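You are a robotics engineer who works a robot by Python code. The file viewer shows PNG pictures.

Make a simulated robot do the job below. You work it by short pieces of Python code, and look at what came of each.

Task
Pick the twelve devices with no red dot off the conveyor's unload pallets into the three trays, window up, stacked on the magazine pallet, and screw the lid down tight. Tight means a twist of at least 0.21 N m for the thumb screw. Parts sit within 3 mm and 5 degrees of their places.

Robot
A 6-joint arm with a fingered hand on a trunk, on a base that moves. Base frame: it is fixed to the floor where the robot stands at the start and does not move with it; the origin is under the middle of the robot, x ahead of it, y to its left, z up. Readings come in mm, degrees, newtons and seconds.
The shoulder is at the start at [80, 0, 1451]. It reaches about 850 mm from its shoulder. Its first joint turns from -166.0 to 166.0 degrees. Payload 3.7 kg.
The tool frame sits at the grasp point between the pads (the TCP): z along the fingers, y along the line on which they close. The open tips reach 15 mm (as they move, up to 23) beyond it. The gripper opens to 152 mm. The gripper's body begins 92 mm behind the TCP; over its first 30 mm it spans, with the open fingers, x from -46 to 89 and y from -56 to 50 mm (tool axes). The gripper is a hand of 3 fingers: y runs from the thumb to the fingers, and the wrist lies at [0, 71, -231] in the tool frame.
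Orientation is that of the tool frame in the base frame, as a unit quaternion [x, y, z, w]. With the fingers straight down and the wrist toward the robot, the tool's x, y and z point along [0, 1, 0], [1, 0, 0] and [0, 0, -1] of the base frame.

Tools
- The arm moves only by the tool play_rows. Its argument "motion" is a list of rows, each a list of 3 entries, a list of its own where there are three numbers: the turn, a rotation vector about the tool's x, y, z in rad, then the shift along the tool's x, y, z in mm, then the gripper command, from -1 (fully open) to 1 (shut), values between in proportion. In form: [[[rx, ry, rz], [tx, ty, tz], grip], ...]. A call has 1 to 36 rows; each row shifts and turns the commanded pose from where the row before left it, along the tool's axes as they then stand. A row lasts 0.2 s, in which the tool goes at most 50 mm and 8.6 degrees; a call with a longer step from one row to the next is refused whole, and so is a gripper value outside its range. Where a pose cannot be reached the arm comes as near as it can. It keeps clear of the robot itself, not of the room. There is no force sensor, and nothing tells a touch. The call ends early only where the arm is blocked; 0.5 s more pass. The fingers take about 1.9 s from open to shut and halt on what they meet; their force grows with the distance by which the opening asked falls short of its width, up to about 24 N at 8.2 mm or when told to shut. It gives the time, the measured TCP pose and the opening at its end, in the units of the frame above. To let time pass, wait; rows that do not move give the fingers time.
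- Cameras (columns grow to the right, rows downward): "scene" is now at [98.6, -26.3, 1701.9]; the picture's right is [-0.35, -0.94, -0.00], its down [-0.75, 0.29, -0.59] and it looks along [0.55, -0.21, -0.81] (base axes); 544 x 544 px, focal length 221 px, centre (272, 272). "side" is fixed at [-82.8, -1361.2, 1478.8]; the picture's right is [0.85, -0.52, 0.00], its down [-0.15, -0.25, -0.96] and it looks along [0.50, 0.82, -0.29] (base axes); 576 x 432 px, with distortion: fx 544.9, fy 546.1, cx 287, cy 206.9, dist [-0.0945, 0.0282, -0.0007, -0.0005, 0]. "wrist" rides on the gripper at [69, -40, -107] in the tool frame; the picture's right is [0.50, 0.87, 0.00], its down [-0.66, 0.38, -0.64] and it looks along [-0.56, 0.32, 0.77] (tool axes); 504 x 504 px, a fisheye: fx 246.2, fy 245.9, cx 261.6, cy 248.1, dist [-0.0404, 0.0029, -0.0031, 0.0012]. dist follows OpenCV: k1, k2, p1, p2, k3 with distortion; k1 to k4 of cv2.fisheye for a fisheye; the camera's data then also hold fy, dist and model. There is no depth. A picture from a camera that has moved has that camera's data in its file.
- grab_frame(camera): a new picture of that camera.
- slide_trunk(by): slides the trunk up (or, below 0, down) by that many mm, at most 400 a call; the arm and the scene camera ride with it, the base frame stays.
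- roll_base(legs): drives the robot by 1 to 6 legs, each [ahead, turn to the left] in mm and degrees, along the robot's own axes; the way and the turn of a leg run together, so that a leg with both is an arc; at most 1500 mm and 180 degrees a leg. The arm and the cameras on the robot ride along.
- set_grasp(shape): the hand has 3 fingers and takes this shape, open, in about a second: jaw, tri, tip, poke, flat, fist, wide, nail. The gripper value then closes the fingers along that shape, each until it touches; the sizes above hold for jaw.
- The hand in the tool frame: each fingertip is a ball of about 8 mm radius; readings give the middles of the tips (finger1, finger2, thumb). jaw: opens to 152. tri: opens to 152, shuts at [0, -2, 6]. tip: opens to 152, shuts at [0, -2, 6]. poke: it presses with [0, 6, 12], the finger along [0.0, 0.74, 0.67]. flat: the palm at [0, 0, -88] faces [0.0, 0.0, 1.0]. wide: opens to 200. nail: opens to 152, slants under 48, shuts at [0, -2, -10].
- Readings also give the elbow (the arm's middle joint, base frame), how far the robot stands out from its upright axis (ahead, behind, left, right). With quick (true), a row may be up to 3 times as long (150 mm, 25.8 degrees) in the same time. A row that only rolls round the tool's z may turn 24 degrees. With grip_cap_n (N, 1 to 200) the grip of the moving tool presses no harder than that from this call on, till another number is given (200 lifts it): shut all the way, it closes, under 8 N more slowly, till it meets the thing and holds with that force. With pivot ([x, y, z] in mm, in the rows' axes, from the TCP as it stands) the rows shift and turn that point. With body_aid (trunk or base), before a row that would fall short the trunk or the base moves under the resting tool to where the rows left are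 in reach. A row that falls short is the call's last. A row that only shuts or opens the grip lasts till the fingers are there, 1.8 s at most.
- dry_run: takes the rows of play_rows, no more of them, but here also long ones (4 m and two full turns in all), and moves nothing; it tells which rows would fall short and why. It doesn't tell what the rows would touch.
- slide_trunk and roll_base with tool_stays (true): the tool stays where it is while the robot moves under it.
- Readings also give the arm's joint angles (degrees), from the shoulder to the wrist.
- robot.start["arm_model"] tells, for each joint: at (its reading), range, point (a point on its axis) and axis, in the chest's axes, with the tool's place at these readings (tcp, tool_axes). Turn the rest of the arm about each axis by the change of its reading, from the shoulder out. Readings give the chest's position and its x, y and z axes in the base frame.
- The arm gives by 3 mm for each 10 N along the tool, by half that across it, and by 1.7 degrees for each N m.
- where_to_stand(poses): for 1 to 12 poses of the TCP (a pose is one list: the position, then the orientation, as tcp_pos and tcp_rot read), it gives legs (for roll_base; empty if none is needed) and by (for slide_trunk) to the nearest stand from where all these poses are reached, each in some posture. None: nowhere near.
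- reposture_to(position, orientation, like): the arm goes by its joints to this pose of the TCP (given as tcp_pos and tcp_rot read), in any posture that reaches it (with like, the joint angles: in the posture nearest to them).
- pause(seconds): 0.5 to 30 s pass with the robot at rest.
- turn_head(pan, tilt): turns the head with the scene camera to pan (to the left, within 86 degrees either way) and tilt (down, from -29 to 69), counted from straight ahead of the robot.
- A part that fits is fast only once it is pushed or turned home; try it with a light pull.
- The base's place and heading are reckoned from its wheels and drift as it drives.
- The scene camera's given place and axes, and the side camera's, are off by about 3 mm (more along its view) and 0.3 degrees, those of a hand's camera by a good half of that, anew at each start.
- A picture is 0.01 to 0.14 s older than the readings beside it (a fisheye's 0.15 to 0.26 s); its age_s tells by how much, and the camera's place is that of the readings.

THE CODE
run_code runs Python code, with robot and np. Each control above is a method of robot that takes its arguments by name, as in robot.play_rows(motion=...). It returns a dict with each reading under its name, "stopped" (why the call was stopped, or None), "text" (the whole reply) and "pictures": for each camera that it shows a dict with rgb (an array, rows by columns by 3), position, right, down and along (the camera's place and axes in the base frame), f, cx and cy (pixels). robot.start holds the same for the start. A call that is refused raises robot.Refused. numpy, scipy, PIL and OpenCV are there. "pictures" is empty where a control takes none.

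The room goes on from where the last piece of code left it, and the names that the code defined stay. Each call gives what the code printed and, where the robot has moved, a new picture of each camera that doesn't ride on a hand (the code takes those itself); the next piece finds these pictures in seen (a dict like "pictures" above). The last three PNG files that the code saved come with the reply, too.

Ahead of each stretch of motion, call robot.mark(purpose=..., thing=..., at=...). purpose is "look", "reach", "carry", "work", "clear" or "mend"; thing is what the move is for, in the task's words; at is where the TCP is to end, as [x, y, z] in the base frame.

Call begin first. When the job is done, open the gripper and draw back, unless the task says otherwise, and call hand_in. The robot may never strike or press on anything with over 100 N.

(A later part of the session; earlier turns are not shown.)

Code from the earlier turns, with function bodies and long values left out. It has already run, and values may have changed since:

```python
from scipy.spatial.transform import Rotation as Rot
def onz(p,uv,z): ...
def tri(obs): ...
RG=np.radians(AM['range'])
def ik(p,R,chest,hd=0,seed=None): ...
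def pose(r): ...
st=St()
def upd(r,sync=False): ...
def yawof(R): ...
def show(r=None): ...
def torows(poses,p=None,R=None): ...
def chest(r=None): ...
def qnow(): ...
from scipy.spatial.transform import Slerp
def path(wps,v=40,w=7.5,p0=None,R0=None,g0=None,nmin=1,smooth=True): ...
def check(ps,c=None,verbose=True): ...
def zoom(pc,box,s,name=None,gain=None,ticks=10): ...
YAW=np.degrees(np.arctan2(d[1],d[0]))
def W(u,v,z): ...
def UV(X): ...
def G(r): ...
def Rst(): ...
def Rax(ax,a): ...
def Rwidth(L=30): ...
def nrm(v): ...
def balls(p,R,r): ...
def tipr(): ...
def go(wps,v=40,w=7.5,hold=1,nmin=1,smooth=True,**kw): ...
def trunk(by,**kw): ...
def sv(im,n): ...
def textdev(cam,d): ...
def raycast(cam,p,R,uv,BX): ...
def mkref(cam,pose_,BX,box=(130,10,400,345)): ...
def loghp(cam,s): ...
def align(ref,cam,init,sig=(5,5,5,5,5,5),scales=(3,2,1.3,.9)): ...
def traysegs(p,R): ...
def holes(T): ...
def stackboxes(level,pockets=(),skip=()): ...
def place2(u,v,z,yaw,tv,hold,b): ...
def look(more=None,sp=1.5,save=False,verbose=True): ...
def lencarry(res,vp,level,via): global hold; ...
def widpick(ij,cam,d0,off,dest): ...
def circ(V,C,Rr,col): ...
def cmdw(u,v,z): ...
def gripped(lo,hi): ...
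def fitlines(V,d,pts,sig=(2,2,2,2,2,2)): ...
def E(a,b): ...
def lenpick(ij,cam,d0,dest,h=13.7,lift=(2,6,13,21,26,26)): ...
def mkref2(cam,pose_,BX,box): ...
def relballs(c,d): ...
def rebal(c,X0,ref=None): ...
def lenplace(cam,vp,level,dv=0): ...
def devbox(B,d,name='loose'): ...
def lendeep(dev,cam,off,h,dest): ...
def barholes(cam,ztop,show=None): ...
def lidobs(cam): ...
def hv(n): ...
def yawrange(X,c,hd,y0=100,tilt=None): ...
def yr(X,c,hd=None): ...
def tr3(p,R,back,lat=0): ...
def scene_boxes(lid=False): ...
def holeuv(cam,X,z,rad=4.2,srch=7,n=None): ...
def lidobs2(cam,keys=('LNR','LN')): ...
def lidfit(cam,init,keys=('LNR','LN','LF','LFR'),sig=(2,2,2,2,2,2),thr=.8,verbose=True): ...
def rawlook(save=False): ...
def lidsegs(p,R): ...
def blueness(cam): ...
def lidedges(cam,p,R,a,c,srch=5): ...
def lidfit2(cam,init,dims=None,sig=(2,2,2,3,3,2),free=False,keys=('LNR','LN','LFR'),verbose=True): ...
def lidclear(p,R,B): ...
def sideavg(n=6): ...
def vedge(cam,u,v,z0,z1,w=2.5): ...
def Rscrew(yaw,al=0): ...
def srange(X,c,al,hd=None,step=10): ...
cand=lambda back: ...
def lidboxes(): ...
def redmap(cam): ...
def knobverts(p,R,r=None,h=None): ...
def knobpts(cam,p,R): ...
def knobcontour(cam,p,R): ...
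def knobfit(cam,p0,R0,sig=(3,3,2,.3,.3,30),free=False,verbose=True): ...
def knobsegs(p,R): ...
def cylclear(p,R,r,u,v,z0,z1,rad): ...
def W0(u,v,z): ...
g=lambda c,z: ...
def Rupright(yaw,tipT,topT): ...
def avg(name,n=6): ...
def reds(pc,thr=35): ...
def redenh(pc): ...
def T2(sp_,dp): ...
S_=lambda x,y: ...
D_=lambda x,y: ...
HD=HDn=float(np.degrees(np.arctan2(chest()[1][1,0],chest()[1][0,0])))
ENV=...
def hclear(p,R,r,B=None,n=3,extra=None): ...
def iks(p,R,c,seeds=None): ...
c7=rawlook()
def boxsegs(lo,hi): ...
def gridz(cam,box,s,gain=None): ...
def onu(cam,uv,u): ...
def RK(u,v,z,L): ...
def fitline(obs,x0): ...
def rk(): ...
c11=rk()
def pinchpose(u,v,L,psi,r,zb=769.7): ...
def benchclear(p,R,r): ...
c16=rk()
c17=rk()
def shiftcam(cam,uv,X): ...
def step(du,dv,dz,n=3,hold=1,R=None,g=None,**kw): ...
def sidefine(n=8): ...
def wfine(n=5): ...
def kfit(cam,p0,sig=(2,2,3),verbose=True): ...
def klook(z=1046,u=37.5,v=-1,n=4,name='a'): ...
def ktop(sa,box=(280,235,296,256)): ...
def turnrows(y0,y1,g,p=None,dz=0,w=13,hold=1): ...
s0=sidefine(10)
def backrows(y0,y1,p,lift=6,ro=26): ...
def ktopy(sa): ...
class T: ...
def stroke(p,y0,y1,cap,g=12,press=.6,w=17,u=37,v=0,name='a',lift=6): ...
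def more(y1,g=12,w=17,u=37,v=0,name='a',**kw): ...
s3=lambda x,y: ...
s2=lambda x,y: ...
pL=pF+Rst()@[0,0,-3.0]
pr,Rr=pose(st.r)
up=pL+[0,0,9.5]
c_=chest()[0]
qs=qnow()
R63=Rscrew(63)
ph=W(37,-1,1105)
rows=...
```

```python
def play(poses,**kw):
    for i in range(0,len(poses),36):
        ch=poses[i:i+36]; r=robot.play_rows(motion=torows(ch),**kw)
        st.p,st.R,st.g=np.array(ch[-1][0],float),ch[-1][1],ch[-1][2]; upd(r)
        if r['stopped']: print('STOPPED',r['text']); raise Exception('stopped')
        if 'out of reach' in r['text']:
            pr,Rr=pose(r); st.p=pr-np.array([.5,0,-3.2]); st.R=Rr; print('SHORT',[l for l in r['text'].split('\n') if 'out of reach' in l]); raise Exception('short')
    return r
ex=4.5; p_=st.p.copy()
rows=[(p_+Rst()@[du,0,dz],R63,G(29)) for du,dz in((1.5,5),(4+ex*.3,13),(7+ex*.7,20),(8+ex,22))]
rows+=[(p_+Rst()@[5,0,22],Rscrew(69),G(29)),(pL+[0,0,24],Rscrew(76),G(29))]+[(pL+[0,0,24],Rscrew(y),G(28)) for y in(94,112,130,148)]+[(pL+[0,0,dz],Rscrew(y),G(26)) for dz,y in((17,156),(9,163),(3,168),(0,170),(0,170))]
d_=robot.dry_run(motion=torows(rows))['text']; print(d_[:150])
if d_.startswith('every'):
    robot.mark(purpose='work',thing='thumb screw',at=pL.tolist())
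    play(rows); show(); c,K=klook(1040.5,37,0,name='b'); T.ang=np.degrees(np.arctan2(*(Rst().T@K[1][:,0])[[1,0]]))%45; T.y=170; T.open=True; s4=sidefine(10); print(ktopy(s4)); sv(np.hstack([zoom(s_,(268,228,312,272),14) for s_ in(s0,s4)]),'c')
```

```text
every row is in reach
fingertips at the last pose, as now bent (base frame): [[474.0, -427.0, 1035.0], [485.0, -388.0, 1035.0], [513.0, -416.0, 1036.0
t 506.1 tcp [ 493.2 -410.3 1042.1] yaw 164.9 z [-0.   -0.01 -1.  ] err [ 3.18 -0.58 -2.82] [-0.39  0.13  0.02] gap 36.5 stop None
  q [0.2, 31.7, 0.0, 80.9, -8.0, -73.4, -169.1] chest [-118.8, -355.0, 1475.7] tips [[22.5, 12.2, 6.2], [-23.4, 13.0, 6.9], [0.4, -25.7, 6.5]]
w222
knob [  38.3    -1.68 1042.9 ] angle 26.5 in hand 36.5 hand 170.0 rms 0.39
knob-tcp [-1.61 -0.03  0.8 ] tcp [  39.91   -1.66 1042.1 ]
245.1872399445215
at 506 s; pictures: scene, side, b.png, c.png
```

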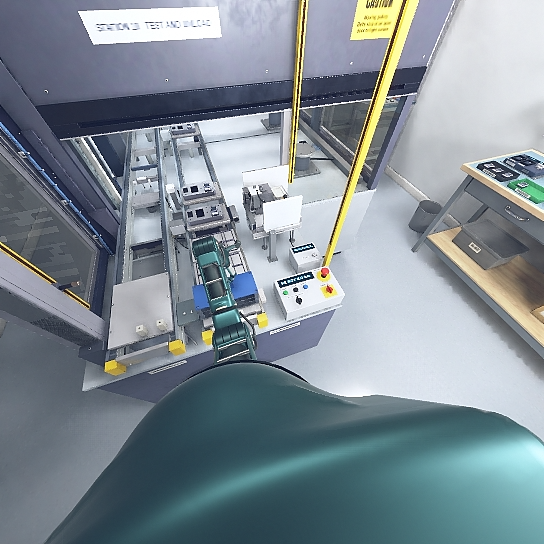

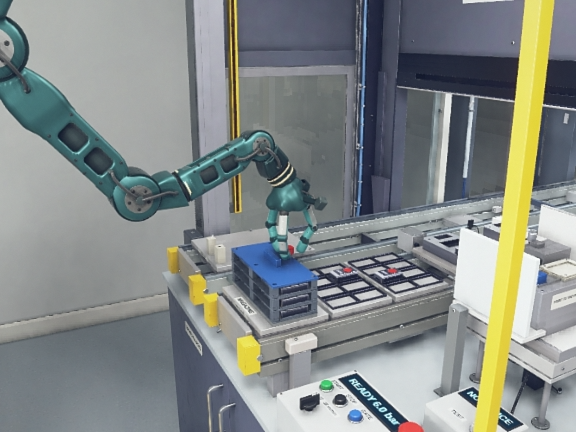

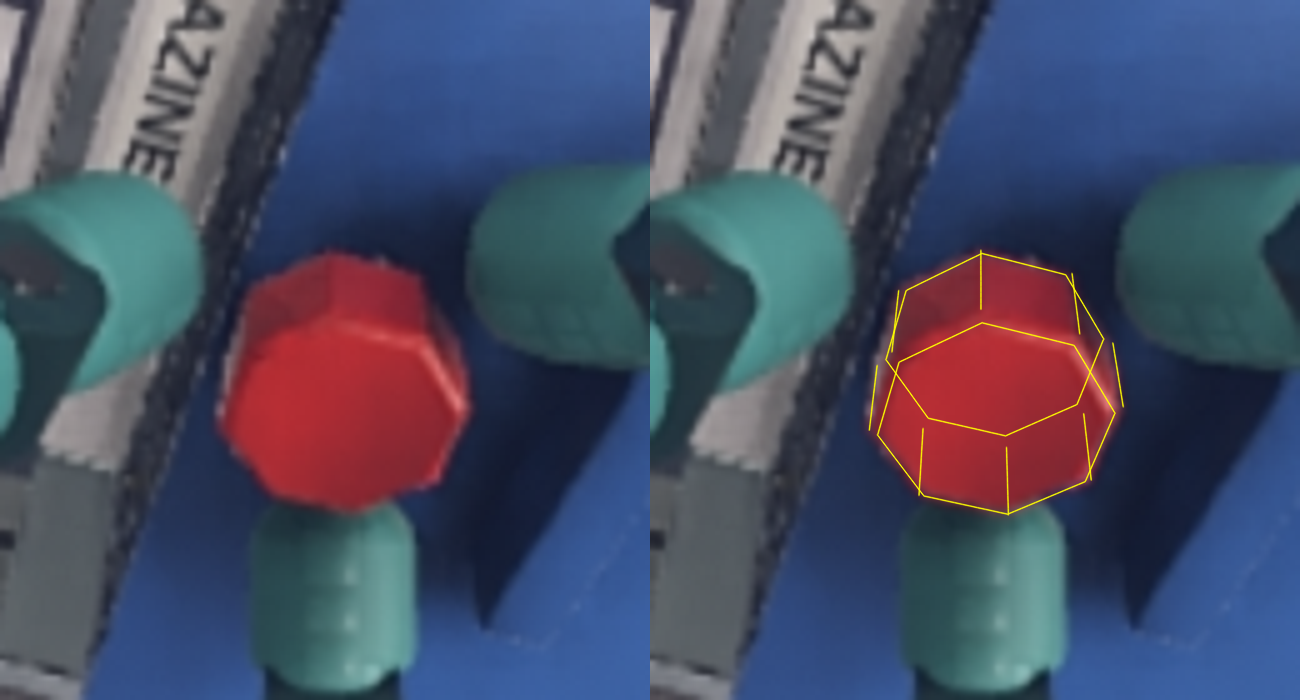

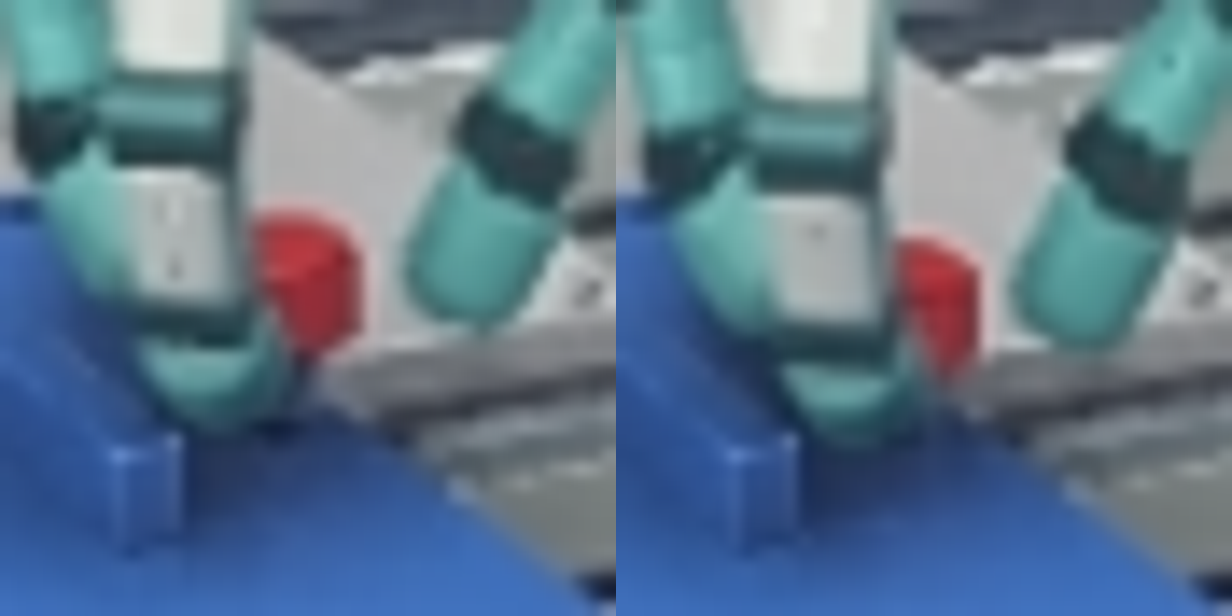

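```python
pL=pL+Rst()@[-1,0,.3]
play([(pL,Rscrew(170),G(18)),(pL,Rscrew(170),G(10)),(pL,Rscrew(170),G(10))]+[(pL,Rscrew(y),G(10)) for y in(165,157,149,143,142)],grip_cap_n=200); show(); T.y=142; T.open=False
c,K=klook(1041,37,0,name='a')
```

```text
t 508.4 tcp [ 489.8 -412.6 1039. ] yaw 137.4 z [-0.  0. -1.] err [ 0.77 -2.97 -6.22] [0.06 0.15 0.53] gap 23.0 stop None
  q [-3.1, 34.1, 0.0, 76.4, -26.1, -79.9, -140.4] chest [-118.5, -356.7, 1475.5] tips [[14.1, 7.4, 3.8], [-19.2, 11.4, 4.8], [0.1, -15.6, 5.2]]
w223
knob [  36.6    -2.14 1040.22] angle 11.3 in hand 3.7 hand 142.5 rms 0.44
knob-tcp [-0.14  2.11  1.22] tcp [  36.73   -4.25 1039.  ]
at 508 s; pictures: scene, side, a.png
```

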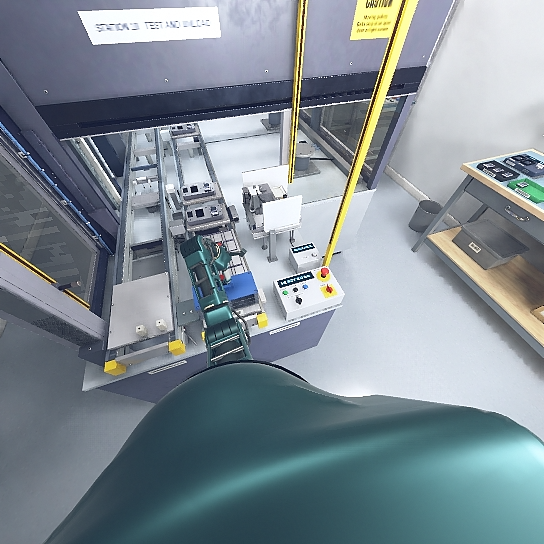

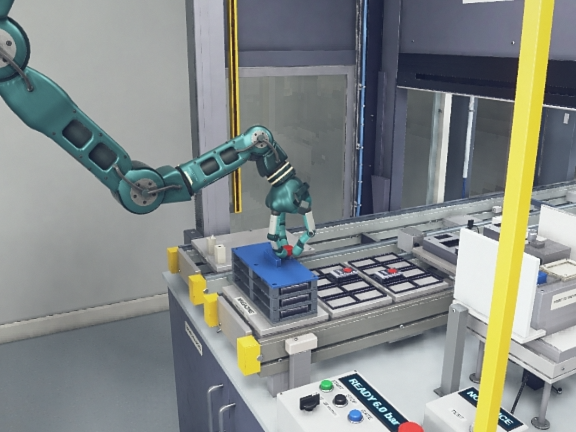

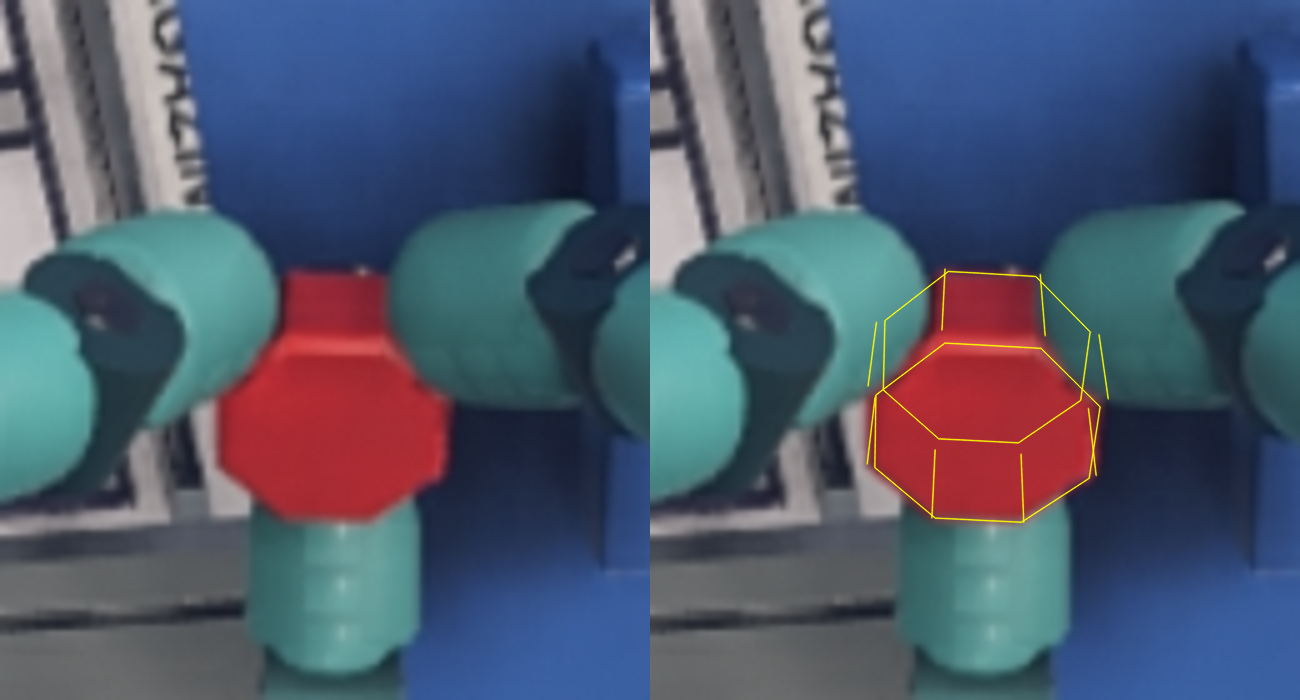

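```python
def twist(p,y0,y1,u,v,ro=26,name='a',zk=1041):
    rows=[(st.p,Rscrew(T.y),G(ro-1)),(p+[0,0,6],Rscrew(T.y),G(ro))]
    n=int(np.ceil((y0-T.y)/7.5)); rows+=[(p+[0,0,6*min(1,2*(1-k/n))],Rscrew(T.y+(y0-T.y)*k/n),G(ro)) for k in range(1,n+1)]
    play(rows+[rows[-1]]); tipr(); c,K=klook(zk,u,v,name='b'); a0=np.degrees(np.arctan2(*(Rst().T@K[1][:,0])[[1,0]]))%45
    ys=list(np.linspace(y0,y1,int(np.ceil((y0-y1)/7.5))+1)[1:])
    play([(p,Rscrew(y0),G(10))]*2+[(p,Rscrew(y),G(10)) for y in ys],grip_cap_n=200); show(); T.y=y1
    c,K=klook(zk,u,v,name=name); a1=np.degrees(np.arctan2(*(Rst().T@K[1][:,0])[[1,0]]))%45; print('knob turned %.1f of %.0f'%((a0-a1+5)%45-5,y0-y1))
twist(pL+[0,0,.5],170,142,37,0)
```

```text
t 510.9 gap 36.9 r [25.14 27.1  25.8 ] z [5.4 6.5 6.4]
w224
knob [  37.87   -3.39 1042.79] angle 13.1 in hand 23.1 hand 170.0 rms 0.39
knob-tcp [0.46 0.5  0.79] tcp [  37.4    -3.89 1042.  ]
t 513.4 tcp [ 489.6 -409.4 1040. ] yaw 137.5 z [-0.   -0.01 -1.  ] err [ 0.57  0.23 -5.72] [-0.3   0.12  0.68] gap 24.5 stop None
  q [-3.4, 34.0, 0.0, 76.5, -26.4, -79.9, -140.3] chest [-118.4, -354.4, 1476.0] tips [[14.8, 9.2, 4.8], [-16.8, 9.9, 4.7], [-0.3, -17.4, 5.3]]
w225
knob [  36.22   -1.23 1040.38] angle 39.1 in hand 31.4 hand 142.7 rms 0.45
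knob-tcp [-0.02 -0.15  0.38] tcp [  36.25   -1.08 1040.  ]
knob turned 19.0 of 28
at 513 s; pictures: scene, side, b.png, a.png
```

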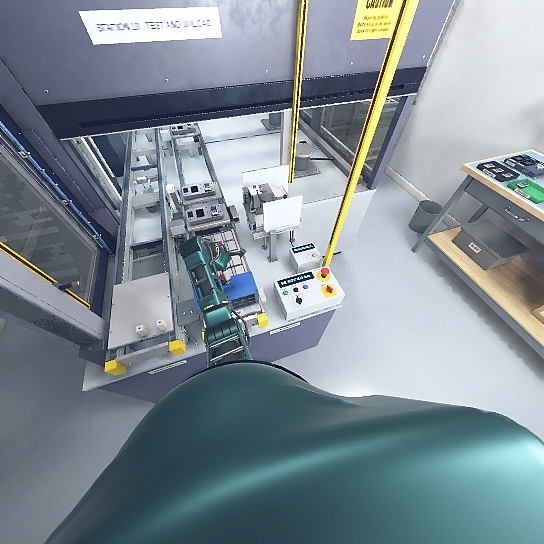

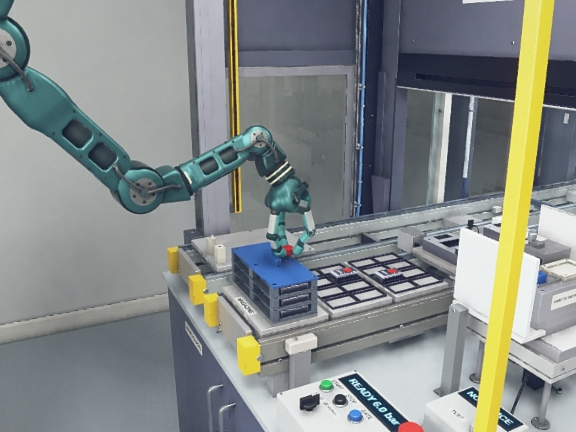

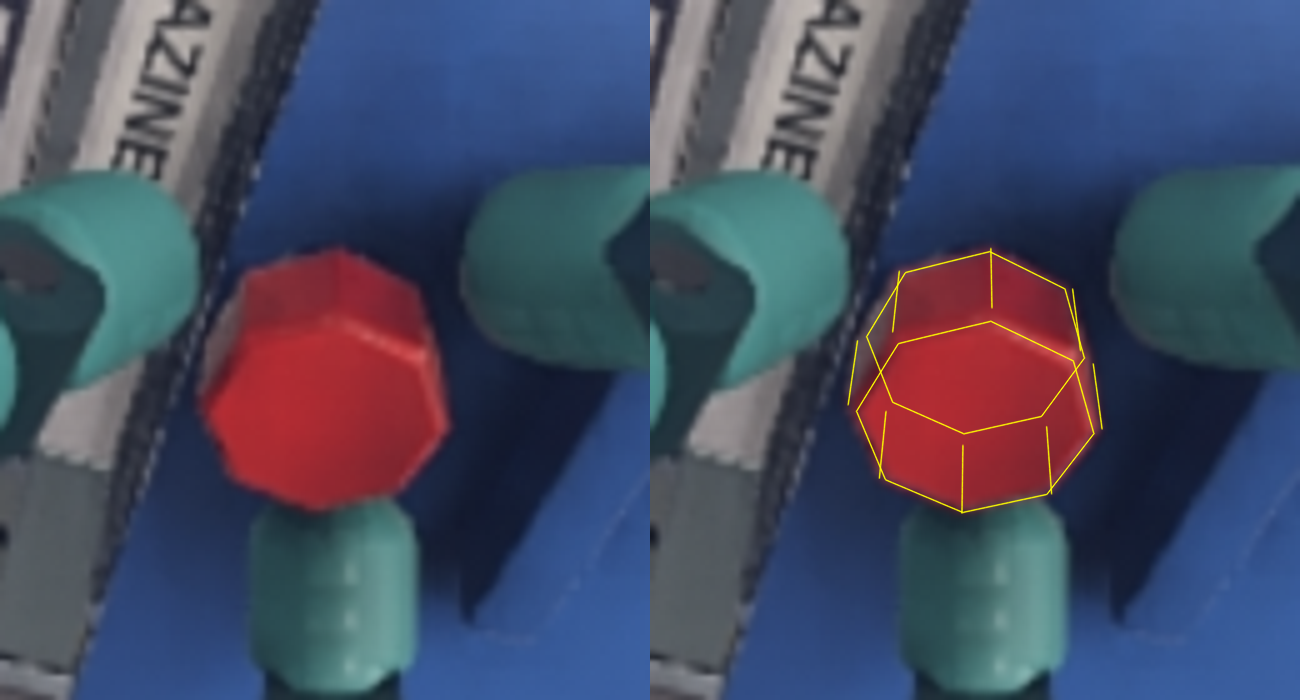

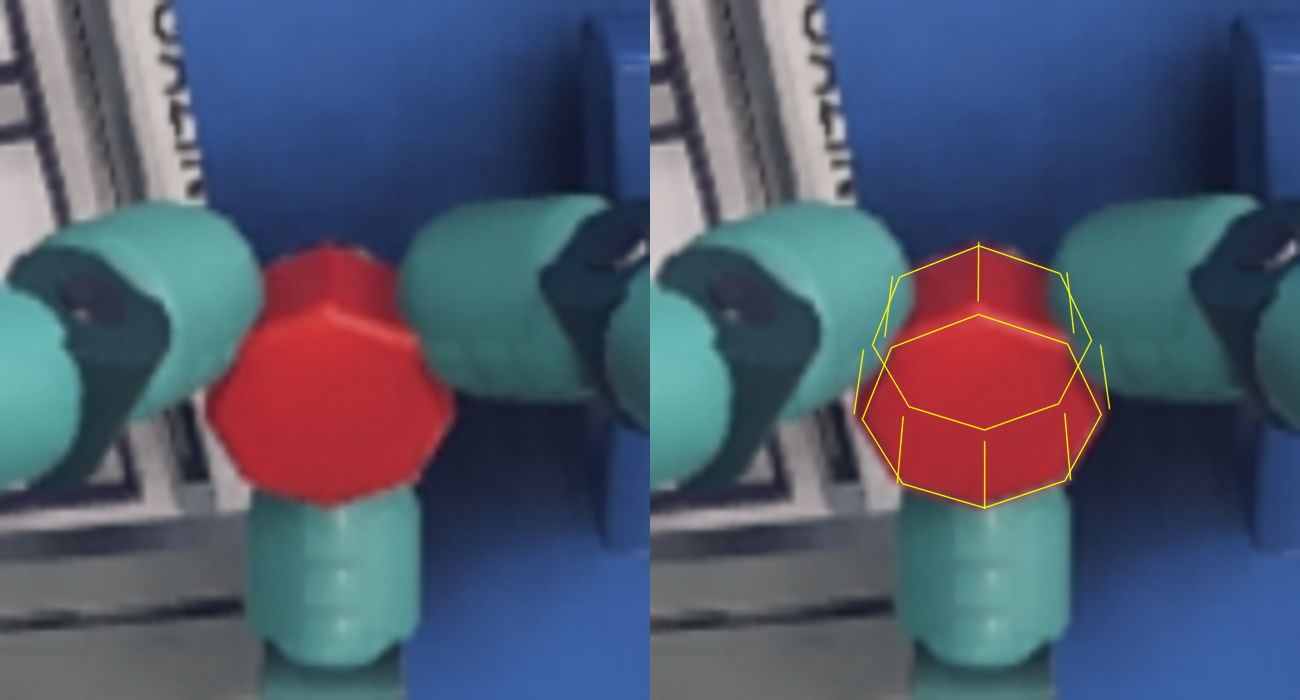

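```python
r0=st.r; print(r0['tcp_rot'],r0['joint angles'])
play([(st.p,st.R,G(25))]); r1=st.r; print(r1['tcp_rot'],r1['joint angles']); show()
print('spring',np.degrees(Rot.from_matrix(pose(r1)[1]@pose(r0)[1].T).as_rotvec()).round(2),pose(r1)[0]-pose(r0)[0]); c,K=klook(1041,37,0,name='a')
for l in st.log[-32:]: print(l['time_s'],'%.2f'%(yawof(pose(l)[1])-YAW),l['joint angles'],l['finger_gap'])
```

```text
[-0.403, 0.915, -0.002, -0.002] [-3.4, 34.0, 0.0, 76.5, -26.4, -79.9, -140.3]
[-0.401, 0.916, -0.003, -0.003] [-3.5, 34.0, 0.0, 76.7, -26.7, -80.1, -140.0]
t 515.3 tcp [ 489.1 -409.8 1040.3] yaw 137.3 z [-0.   -0.01 -1.  ] err [ 0.07 -0.17 -5.42] [-0.45  0.18  0.42] gap 34.9 stop None
  q [-3.5, 34.0, 0.0, 76.7, -26.7, -80.1, -140.0] chest [-118.5, -355.1, 1475.6] tips [[20.9, 11.8, 6.1], [-20.3, 11.7, 5.7], [1.0, -25.1, 6.4]]
spring [-0.15  0.06 -0.26] [-0.5 -0.4  0.3]
w226
knob [  35.5    -1.18 1039.64] angle 38.5 in hand 31.1 hand 142.4 rms 0.39
knob-tcp [-0.28  0.35 -0.66] tcp [  35.79   -1.52 1040.3 ]
404.5 165.09 [0.0, 39.2, 0.0, 86.4, -9.8, -89.8, -166.5] 22.5
405.8 165.09 [0.1, 37.9, 0.0, 85.9, -9.8, -88.0, -166.3] 22.5
408.1 164.93 [0.1, 35.2, 0.0, 82.3, -9.9, -81.8, -165.2] 22.5
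410.0 164.93 [0.0, 33.8, 0.0, 77.9, -10.1, -76.1, -164.1] 22.5
412.0 168.05 [-0.1, 31.8, 0.0, 81.5, -9.2, -74.7, -167.0] 31.7
413.0 167.89 [-0.1, 31.9, 0.0, 81.4, -9.2, -74.8, -167.0] 42.5
414.1 168.05 [0.1, 32.1, 0.0, 81.5, -9.0, -75.0, -167.2] 25.7
416.7 65.95 [-4.8, 56.3, 0.0, 32.8, -36.1, -108.5, -65.4] 25.9
419.6 167.98 [0.2, 32.1, 0.0, 81.5, -8.8, -74.8, -167.2] 36.0
422.5 66.06 [-4.8, 56.5, 0.0, 32.0, -36.1, -108.3, -65.2] 25.6
428.3 65.95 [-4.8, 56.2, 0.0, 32.6, -36.1, -108.4, -65.3] 27.5
434.0 66.42 [-4.7, 56.3, 0.0, 32.7, -35.7, -108.2, -65.7] 27.1
438.8 139.80 [-3.3, 34.8, 0.0, 76.0, -27.3, -81.5, -137.9] 26.0
440.3 66.06 [-4.7, 56.9, 0.0, 31.2, -35.7, -107.9, -65.0] 25.8
446.2 66.06 [-4.8, 56.8, 0.0, 31.4, -35.8, -108.0, -65.0] 27.1
451.9 66.54 [-4.7, 55.9, 0.0, 33.5, -35.8, -108.4, -65.9] 26.2
457.7 66.31 [-4.9, 56.3, 0.0, 32.3, -36.2, -108.1, -65.3] 26.2
463.5 66.31 [-4.8, 56.5, 0.0, 32.1, -36.1, -108.1, -65.4] 27.3
469.1 66.06 [-4.7, 56.3, 0.0, 32.6, -35.9, -108.4, -65.5] 20.3
474.8 65.95 [-4.7, 56.2, 0.0, 32.8, -35.9, -108.4, -65.4] 25.4
480.6 66.07 [-4.8, 56.7, 0.0, 31.5, -35.9, -108.1, -65.1] 26.8
486.0 66.54 [-4.8, 56.0, 0.0, 33.0, -35.8, -108.1, -65.7] 26.8
491.5 66.42 [-4.9, 56.0, 0.0, 33.0, -36.2, -108.2, -65.5] 25.3
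497.4 66.65 [-4.8, 56.0, 0.0, 32.9, -36.1, -108.1, -65.9] 20.4
500.2 78.11 [-5.3, 51.7, 0.0, 41.6, -39.0, -104.8, -77.7] 26.4
501.4 59.50 [-4.1, 68.2, 0.0, 4.7, -31.4, -98.1, -51.3] 26.8
502.7 62.98 [-4.4, 69.0, 0.0, 4.3, -32.9, -97.3, -54.3] 34.8
506.1 170.02 [0.2, 31.7, 0.0, 80.9, -8.0, -73.4, -169.1] 36.5
508.4 142.53 [-3.1, 34.1, 0.0, 76.4, -26.1, -79.9, -140.4] 23.0
510.9 170.02 [0.4, 31.6, 0.0, 81.2, -7.6, -73.6, -169.4] 36.9
513.4 142.68 [-3.4, 34.0, 0.0, 76.5, -26.4, -79.9, -140.3] 24.5
515.3 142.42 [-3.5, 34.0, 0.0, 76.7, -26.7, -80.1, -140.0] 34.9
at 515 s; pictures: scene, side, a.png
```

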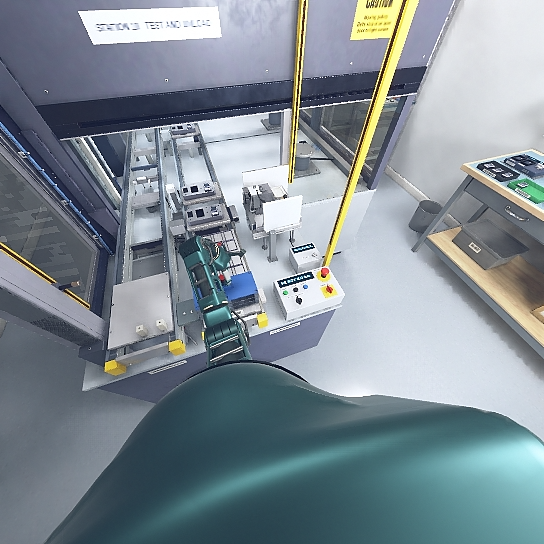

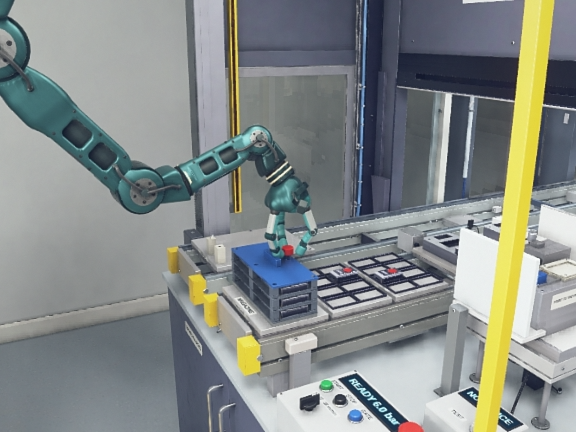

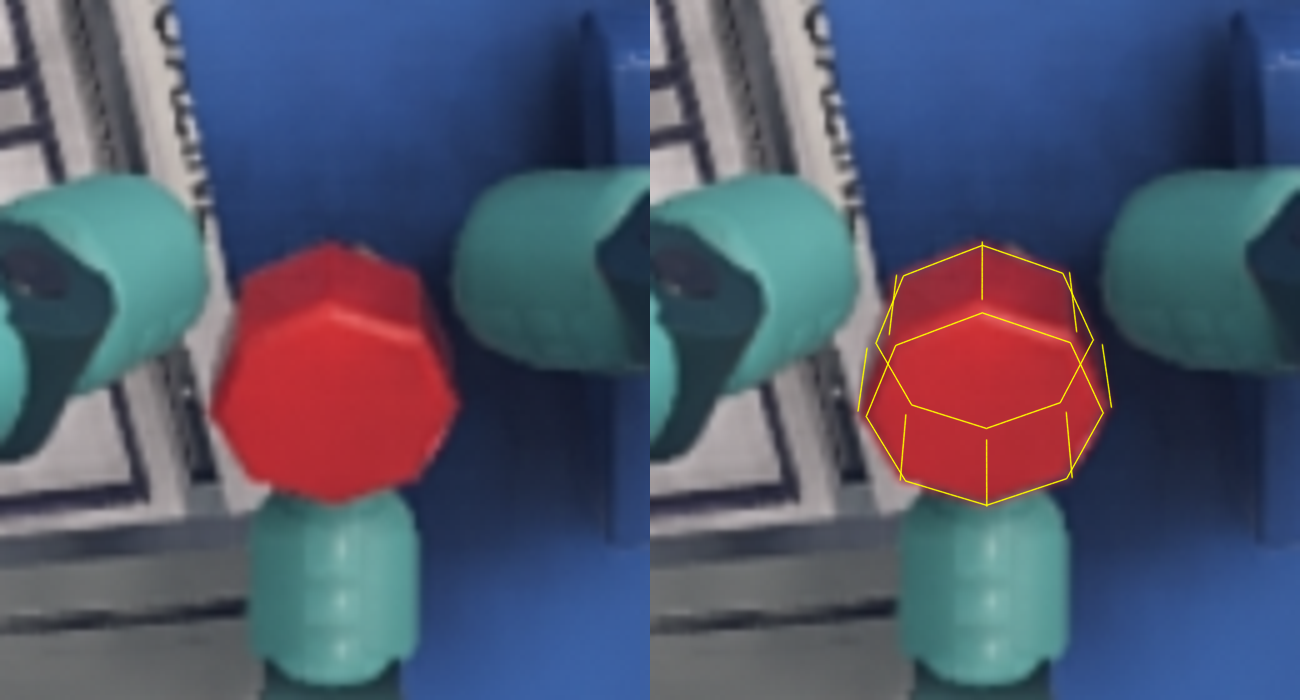

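```python
def kang(K): return np.degrees(np.arctan2(*(Rst().T@K[1][:,0])[[1,0]]))%45
T.ang=kang(K)
def twist(p,y0,y1,u,v,ro=26,zk=1040.5):
    n=int(np.ceil((y0-T.y)/7.5)); rows=[(p+[0,0,6*min(1,2.2*(1-k/n))],Rscrew(T.y+(y0-T.y)*k/n),G(ro)) for k in range(1,n+1)]
    ys=list(np.linspace(y0,y1,int(np.ceil((y0-y1)/7.5))+1)[1:])
    r0=play(rows+[(p,Rscrew(y0),G(10))]*2+[(p,Rscrew(y),G(10)) for y in ys],grip_cap_n=200); T.y=y1
    r1=play([(st.p,st.R,G(ro-1))]); print('t',r1['time_s'],'yaw err loaded %.2f free %.2f'%(yawof(pose(r0)[1])-YAW-y1,yawof(pose(r1)[1])-YAW-y1),'gap',r0['finger_gap'],r0['fingertips'],UV(pose(r0)[0]))
    c,K=klook(zk,u,v); a1=kang(K); d=(T.ang-a1+8)%45-8; T.ang=a1; print('knob turned %.1f of %.0f'%(d,y0-y1)); return d
for i in range(2):
    if twist(pL+[0,0,.5],170,141,36.5,-1)<7: break
```

```text
t 521.4 yaw err loaded 0.91 free 0.29 gap 22.6 [[14.3, 7.8, 5.0], [-17.2, 10.3, 6.2], [0.4, -17.9, 5.3]] [  36.49   -1.56 1041.  ]
w227
knob [  36.71   -1.7  1041.93] angle 17.9 in hand 11.6 hand 141.3 rms 0.38
knob-tcp [0.08 0.25 0.23] tcp [  36.63   -1.95 1041.7 ]
knob turned 20.6 of 29
t 526.9 yaw err loaded 0.55 free 0.04 gap 23.9 [[13.4, 8.2, 3.8], [-18.2, 11.5, 4.6], [0.1, -16.0, 4.6]] [  35.34   -3.27 1041.8 ]
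w228
knob [  37.13   -1.17 1041.48] angle 13.6 in hand 7.6 hand 141.0 rms 0.39
knob-tcp [-0.01 -0.17 -0.02] tcp [  37.14   -1.   1041.5 ]
knob turned 4.3 of 29
at 527 s; pictures: scene, side, a.png
```

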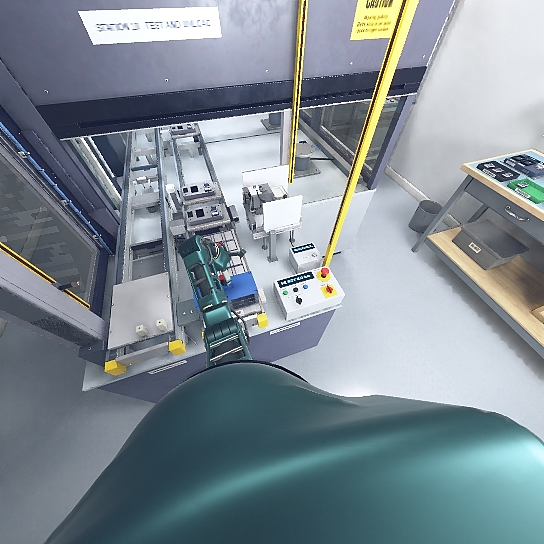

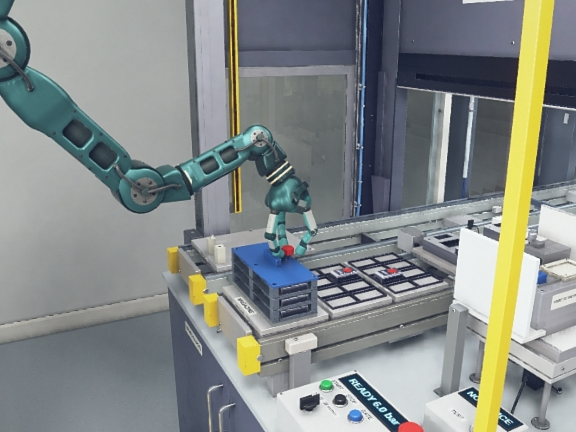

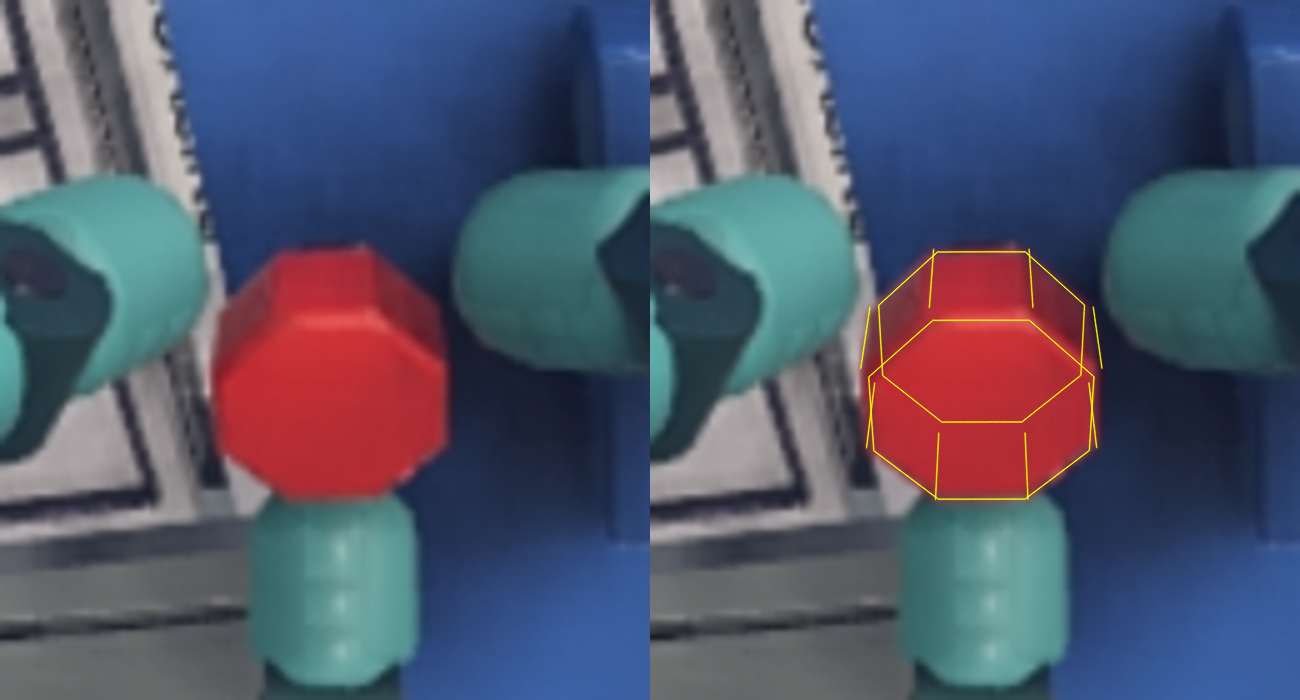

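```python
ENV['knobF']=([22,-15,1011],[52,14,1041])
Rp=Rax([0,0,1],6)@Rwidth(60); sl=Slerp([0,1],Rot.from_matrix([st.R,Rp])); print(np.degrees(Rot.from_matrix(Rp@st.R.T).magnitude()))
wps=[(st.p+[0,0,32],None,G(26)),(W(-70,50,1092),sl(.25).as_matrix(),G(22)),(W(-165,150,1010),sl(.7).as_matrix(),G(18)),(W(-165,180,905),Rp,G(16))]; v=[18,40,42,35]
ps=path(wps,v); e,Q,EL=check(ps); print(Q[::3].round()); print([hclear(p_-[0,0,3],R_,24,n=1)[0][:2] for p_,R_,g_ in ps])
c_=chest()[0]-[0,0,95]
for X in((-165,180,810),(-110,182,790),(-70,186,781),(-110,170,781)): print(X,iks(W(*X),Rp,c_),hclear(W(*X),Rp,16,n=2))
```

```text
93.20368478166864
rows 17 maxerr 0.0 qmin [ -55.   -9.    0.   78.  -48. -103. -141.] qmax [ -3.  35.   0. 128. -26. -83.  15.] lowest elbow [ -37. -356. 1132.]
[[  -3.   35.    0.   78.  -27.  -83. -140.]
 [  -4.   30.    0.   94.  -27.  -92. -136.]
 [ -13.   12.    0.  123.  -34. -103. -114.]
 [ -30.   -4.    0.  128.  -43. -101.  -77.]
 [ -46.   -9.    0.  114.  -48.  -98.  -33.]
 [ -55.   -5.    0.   89.  -48.  -91.    9.]]
[(-4.7, 'knobF'), (7.0, 'knobF'), (17.1, 'knobF'), (23.2, 'knobF'), (39.1, 'handle'), (57.1, 'handle'), (59.0, 'stack'), (61.4, 'stack'), (67.5, 'stack'), (76.4, 'stack'), (85.2, 'stack'), (89.4, 'capR'), (70.8, 'capR'), (50.9, 'capR'), (35.4, 'capR'), (33.4, 'capR'), (29.5, 'capL')]
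(-165, 180, 810) [([-55, -4, 0, 84, -48, -90, 15], [-489.0, 11.0, 1038.0])] [(29.2, 'capL', 1, 0.1), (47.1, 'capR', 1, 0.2)]
(-110, 182, 790) [([-47, 3, 0, 71, -50, -80, 13], [-458.0, 43.0, 1042.0])] [(8.4, 'bench', 0, 0.0), (18.3, 'capL', 1, 2.0)]
(-70, 186, 781) [([-42, 10, 0, 60, -51, -73, 14], [-426.0, 67.0, 1051.0])] [(-0.6, 'bench', 0, 0.0), (5.1, 'legL', 0, 0.0)]
(-110, 170, 781) [([-45, 3, 0, 69, -50, -77, 14], [-460.0, 38.0, 1041.0])] [(-0.6, 'bench', 0, 0.0), (19.3, 'cabinet', 2, 0.0)]
at 527 s; pictures: none, as the robot has not moved
```

```python
robot.mark(purpose='mend',thing='dropped thumb screw',at=W(-70,186,781).tolist())
go(wps,v,hold=0); trunk(-95)
c30=wfine(5); print(UV(c30['position'])); sv(gridz(c30,(190,100,350,240),7),'a')
```

```text
rows 17 maxerr 0.0 qmin [ -55.   -9.    0.   78.  -48. -103. -141.] qmax [ -3.  35.   0. 128. -26. -83.  15.] lowest elbow [ -37. -356. 1132.]
t 530.8 tcp [ 308.9 -211.9  900.5] yaw 74.9 z [ 0.87  0.01 -0.5 ] err [ 3.53 -0.87 -4.5 ] [-0.32 -0.09  0.04] gap 17.0 stop None
  q [-55.4, -3.4, 0.0, 81.9, -48.1, -89.1, 15.1] chest [-119.0, -354.3, 1475.4] tips [[13.8, 8.3, 6.9], [-14.2, 8.6, 6.4], [-0.8, -17.2, 6.0]]
trunk -95.0 [-741.0, 99.0]
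t 532.4 tcp [ 307.5 -211.1  807.2] yaw 75.0 z [ 0.86  0.01 -0.5 ] err [ 2.13 -0.07 -2.8 ] [-0.37  0.05  0.18] gap 17.0 stop None
  q [-55.3, -3.3, 0.0, 81.2, -48.0, -88.7, 15.3] chest [-118.4, -355.2, 1384.2] tips [[13.8, 8.3, 6.9], [-14.2, 8.6, 6.4], [-0.8, -17.2, 6.0]]
w229
[-295.28  166.06  792.45]
at 532 s; pictures: scene, side, a.png
```

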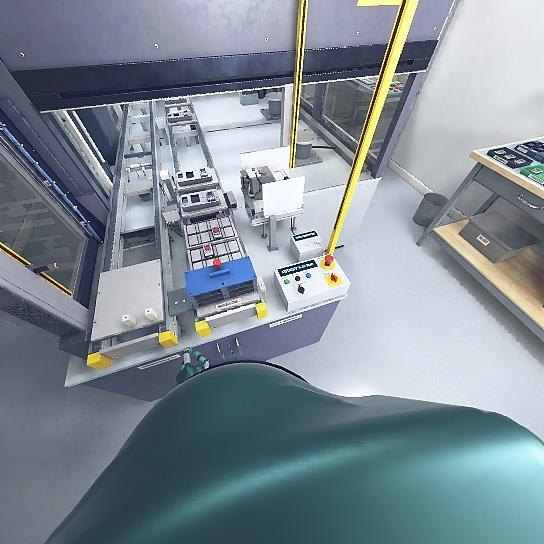

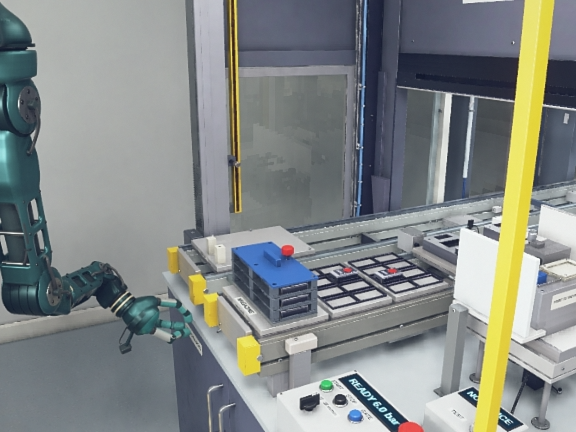

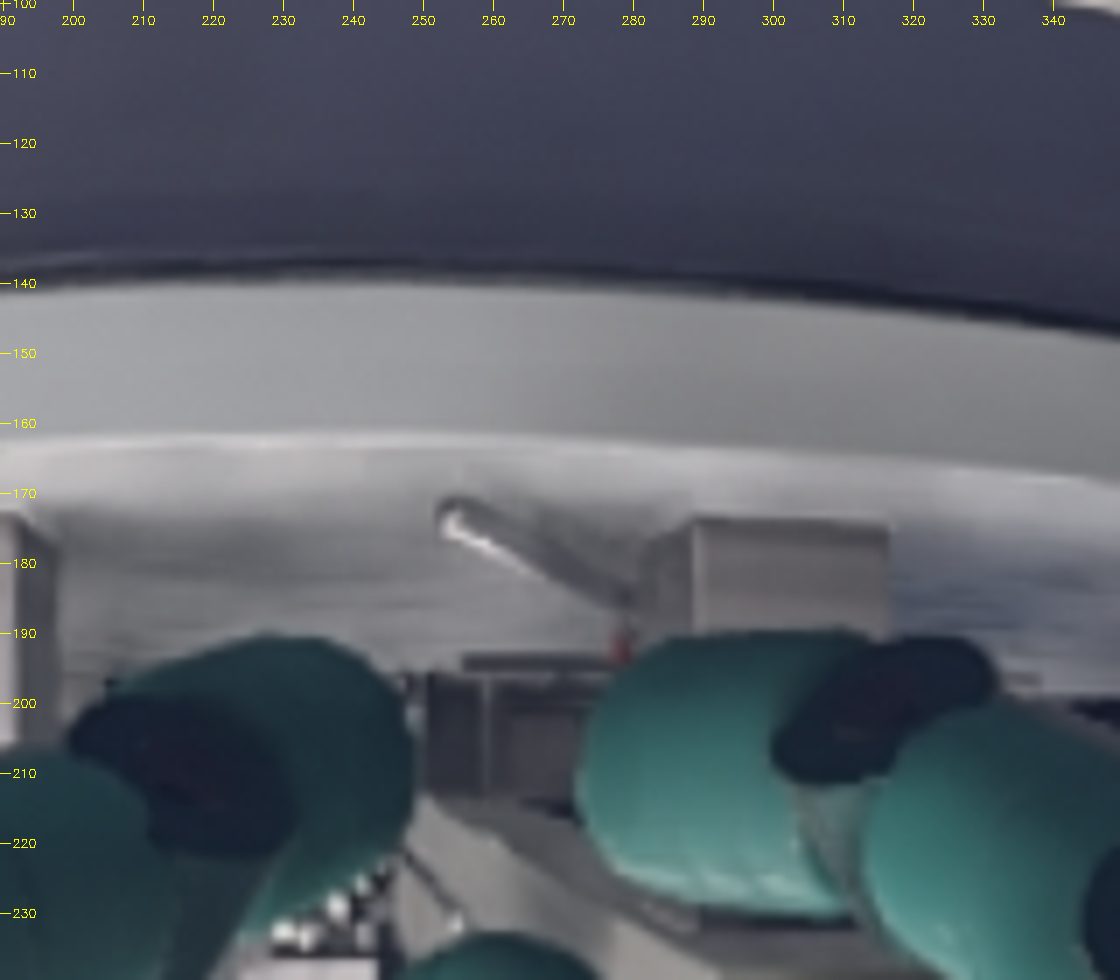

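```python
for n,obs in [('tip',[(c17,(272.5,108.8)),(c30,(254.2,173)),(c16,(251.5,165))]),('legL front inner',[(c17,(304,111.7)),(c30,(288.5,173.8)),(c16,(294,162.5)),(c7,(303.5,75.5)),(c11,(344,157.7))]),('legL rear inner',[(c17,(298.7,118)),(c30,(280.3,178.3)),(c16,(288.5,164)),(c7,(298.5,85.5)),(c11,(326,160))]),('legL front outer',[(c17,(330.5,113.7)),(c30,(316.5,175)),(c16,(326.3,164.3)),(c7,(328,77.5))]),('legR front inner',[(c17,(216,111.7)),(c30,(191.7,172.7)),(c16,(185.3,165.3)),(c7,(220.5,75)),(c11,(176.5,157.7))])]:
    X,e=tri(obs); print(n,UV(X).round(1),np.round(e,1).tolist())
for z in(758.5,759.5,760.5): print(z,UV(onz(c30,(254.2,170.5),z)).round(1),UV(onz(c30,(288.5,173.8),z)).round(1),UV(onz(c30,(245,161.3),z)).round(1),UV(onz(c17,(272.5,106.3),z)).round(1),UV(onz(c17,(304,111.7),z)).round(1),UV(onz(c17,(261,94.7),z)).round(1))
```

```text
tip [-73.9 183.2 763. ] [[0.2, -0.0], [0.0, 0.4], [-0.3, -0.4]]
legL front inner [-60.3 217.5 760.2] [[0.7, -0.7], [-0.1, -0.4], [-1.3, -0.1], [-0.1, 0.7], [1.1, 0.8]]
legL rear inner [-24.2 216.7 760.2] [[0.2, -0.1], [0.4, -1.0], [-1.3, -0.1], [-0.2, 0.5], [1.2, 0.8]]
legL front outer [-65.1 245.  760.9] [[0.4, -0.7], [0.2, 0.0], [-0.5, 0.3], [-0.1, 0.4]]
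legR front inner [-61.  124.4 760.3] [[-0.0, -1.0], [0.2, 0.5], [-1.5, -0.3], [0.5, 0.6], [0.8, 0.5]]
758.5 [[-61.  184.1 758.5]] [[-44.6 221.1 758.5]] [[-110.2  173.3  758.5]] [[-67.5 183.3 758.5]] [[-50.7 218.4 758.5]] [[-107.3  171.7  758.5]]
759.5 [[-67.9 183.6 759.5]] [[-52.  219.5 759.5]] [[-115.7  173.1  759.5]] [[-71.  183.1 759.5]] [[-54.5 217.8 759.5]] [[-110.3  171.7  759.5]]
760.5 [[-74.8 183.1 760.5]] [[-59.4 217.9 760.5]] [[-121.1  172.9  760.5]] [[-74.6 183.  760.5]] [[-58.3 217.1 760.5]] [[-113.3  171.7  760.5]]
at 532 s; pictures: none, as the robot has not moved
```

```python
ENV['bench']=([-113,-400,740],[600,640,760.2]); ENV['legL']=([-62,216.7,758],[-24,246,820]); E3={k:v for k,v in ENV.items() if k!='bench'}
off=np.array([1.2,-.8,-2.2])
def PP(u,v,zb,L=60,psi=10,r=16,g=None):
    p,R=pinchpose(u,v,L,psi,r,zb); return (p-Rst()@off,R,None if g is None else G(g))
for u,v in((-90,174),(-67,187.3)): print(hclear(*pinchpose(u,v,60,10,16,771),16,n=4))
go([PP(-122,166,786),PP(-90,174,773.5)],v=[20,10],hold=1)
def plook(box=(200,150,330,240),s=9,name='a'):
    c=wfine(5); t=c['tool']; B=balls(t[0],t[1],np.linalg.norm(np.array(st.r['fingertips'])[:,:2],axis=1).mean()); print('cam',UV(c['position']).round(1),'ballmid',UV((B[0]+B[2])/2).round(1),'err',(UV(t[0])-UV(st.p)).round(1)); sv(gridz(c,box,s),name); return c
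c31=plook()
```

```text
[(0.3, 'bench', 0, 0.0), (19.5, 'cabinet', 0, 0.0), (23.2, 'capR', 4, 0.0), (26.8, 'railL', 1, 0.9)]
[(0.3, 'bench', 0, 0.0), (5.1, 'legL', 0, 0.0), (8.4, 'capR', 4, 0.0), (13.5, 'capL', 4, 0.0)]
rows 8 maxerr 0.0 qmin [-53.  -4.   0.  70. -51. -87.   8.] qmax [-42.   3.   0.  82. -48. -73.  14.] lowest elbow [ -30. -350. 1041.]
t 534.2 tcp [ 378.1 -224.2  783.6] yaw 78.8 z [ 0.86  0.07 -0.5 ] err [ 2.07 -1.18 -4.22] [-0.26  0.06  0.06] gap 17.0 stop None
  q [-41.7, 3.6, 0.0, 68.1, -51.5, -71.8, 9.1] chest [-118.3, -355.0, 1384.2] tips [[13.8, 8.3, 6.9], [-14.2, 8.6, 6.4], [-0.8, -17.2, 6.0]]
w230
cam [-222.5  150.4  768.9] ballmid [-89.2 173.7 771.2] err [ 2.2 -1.  -4.2]
at 534 s; pictures: scene, side, a.png
```

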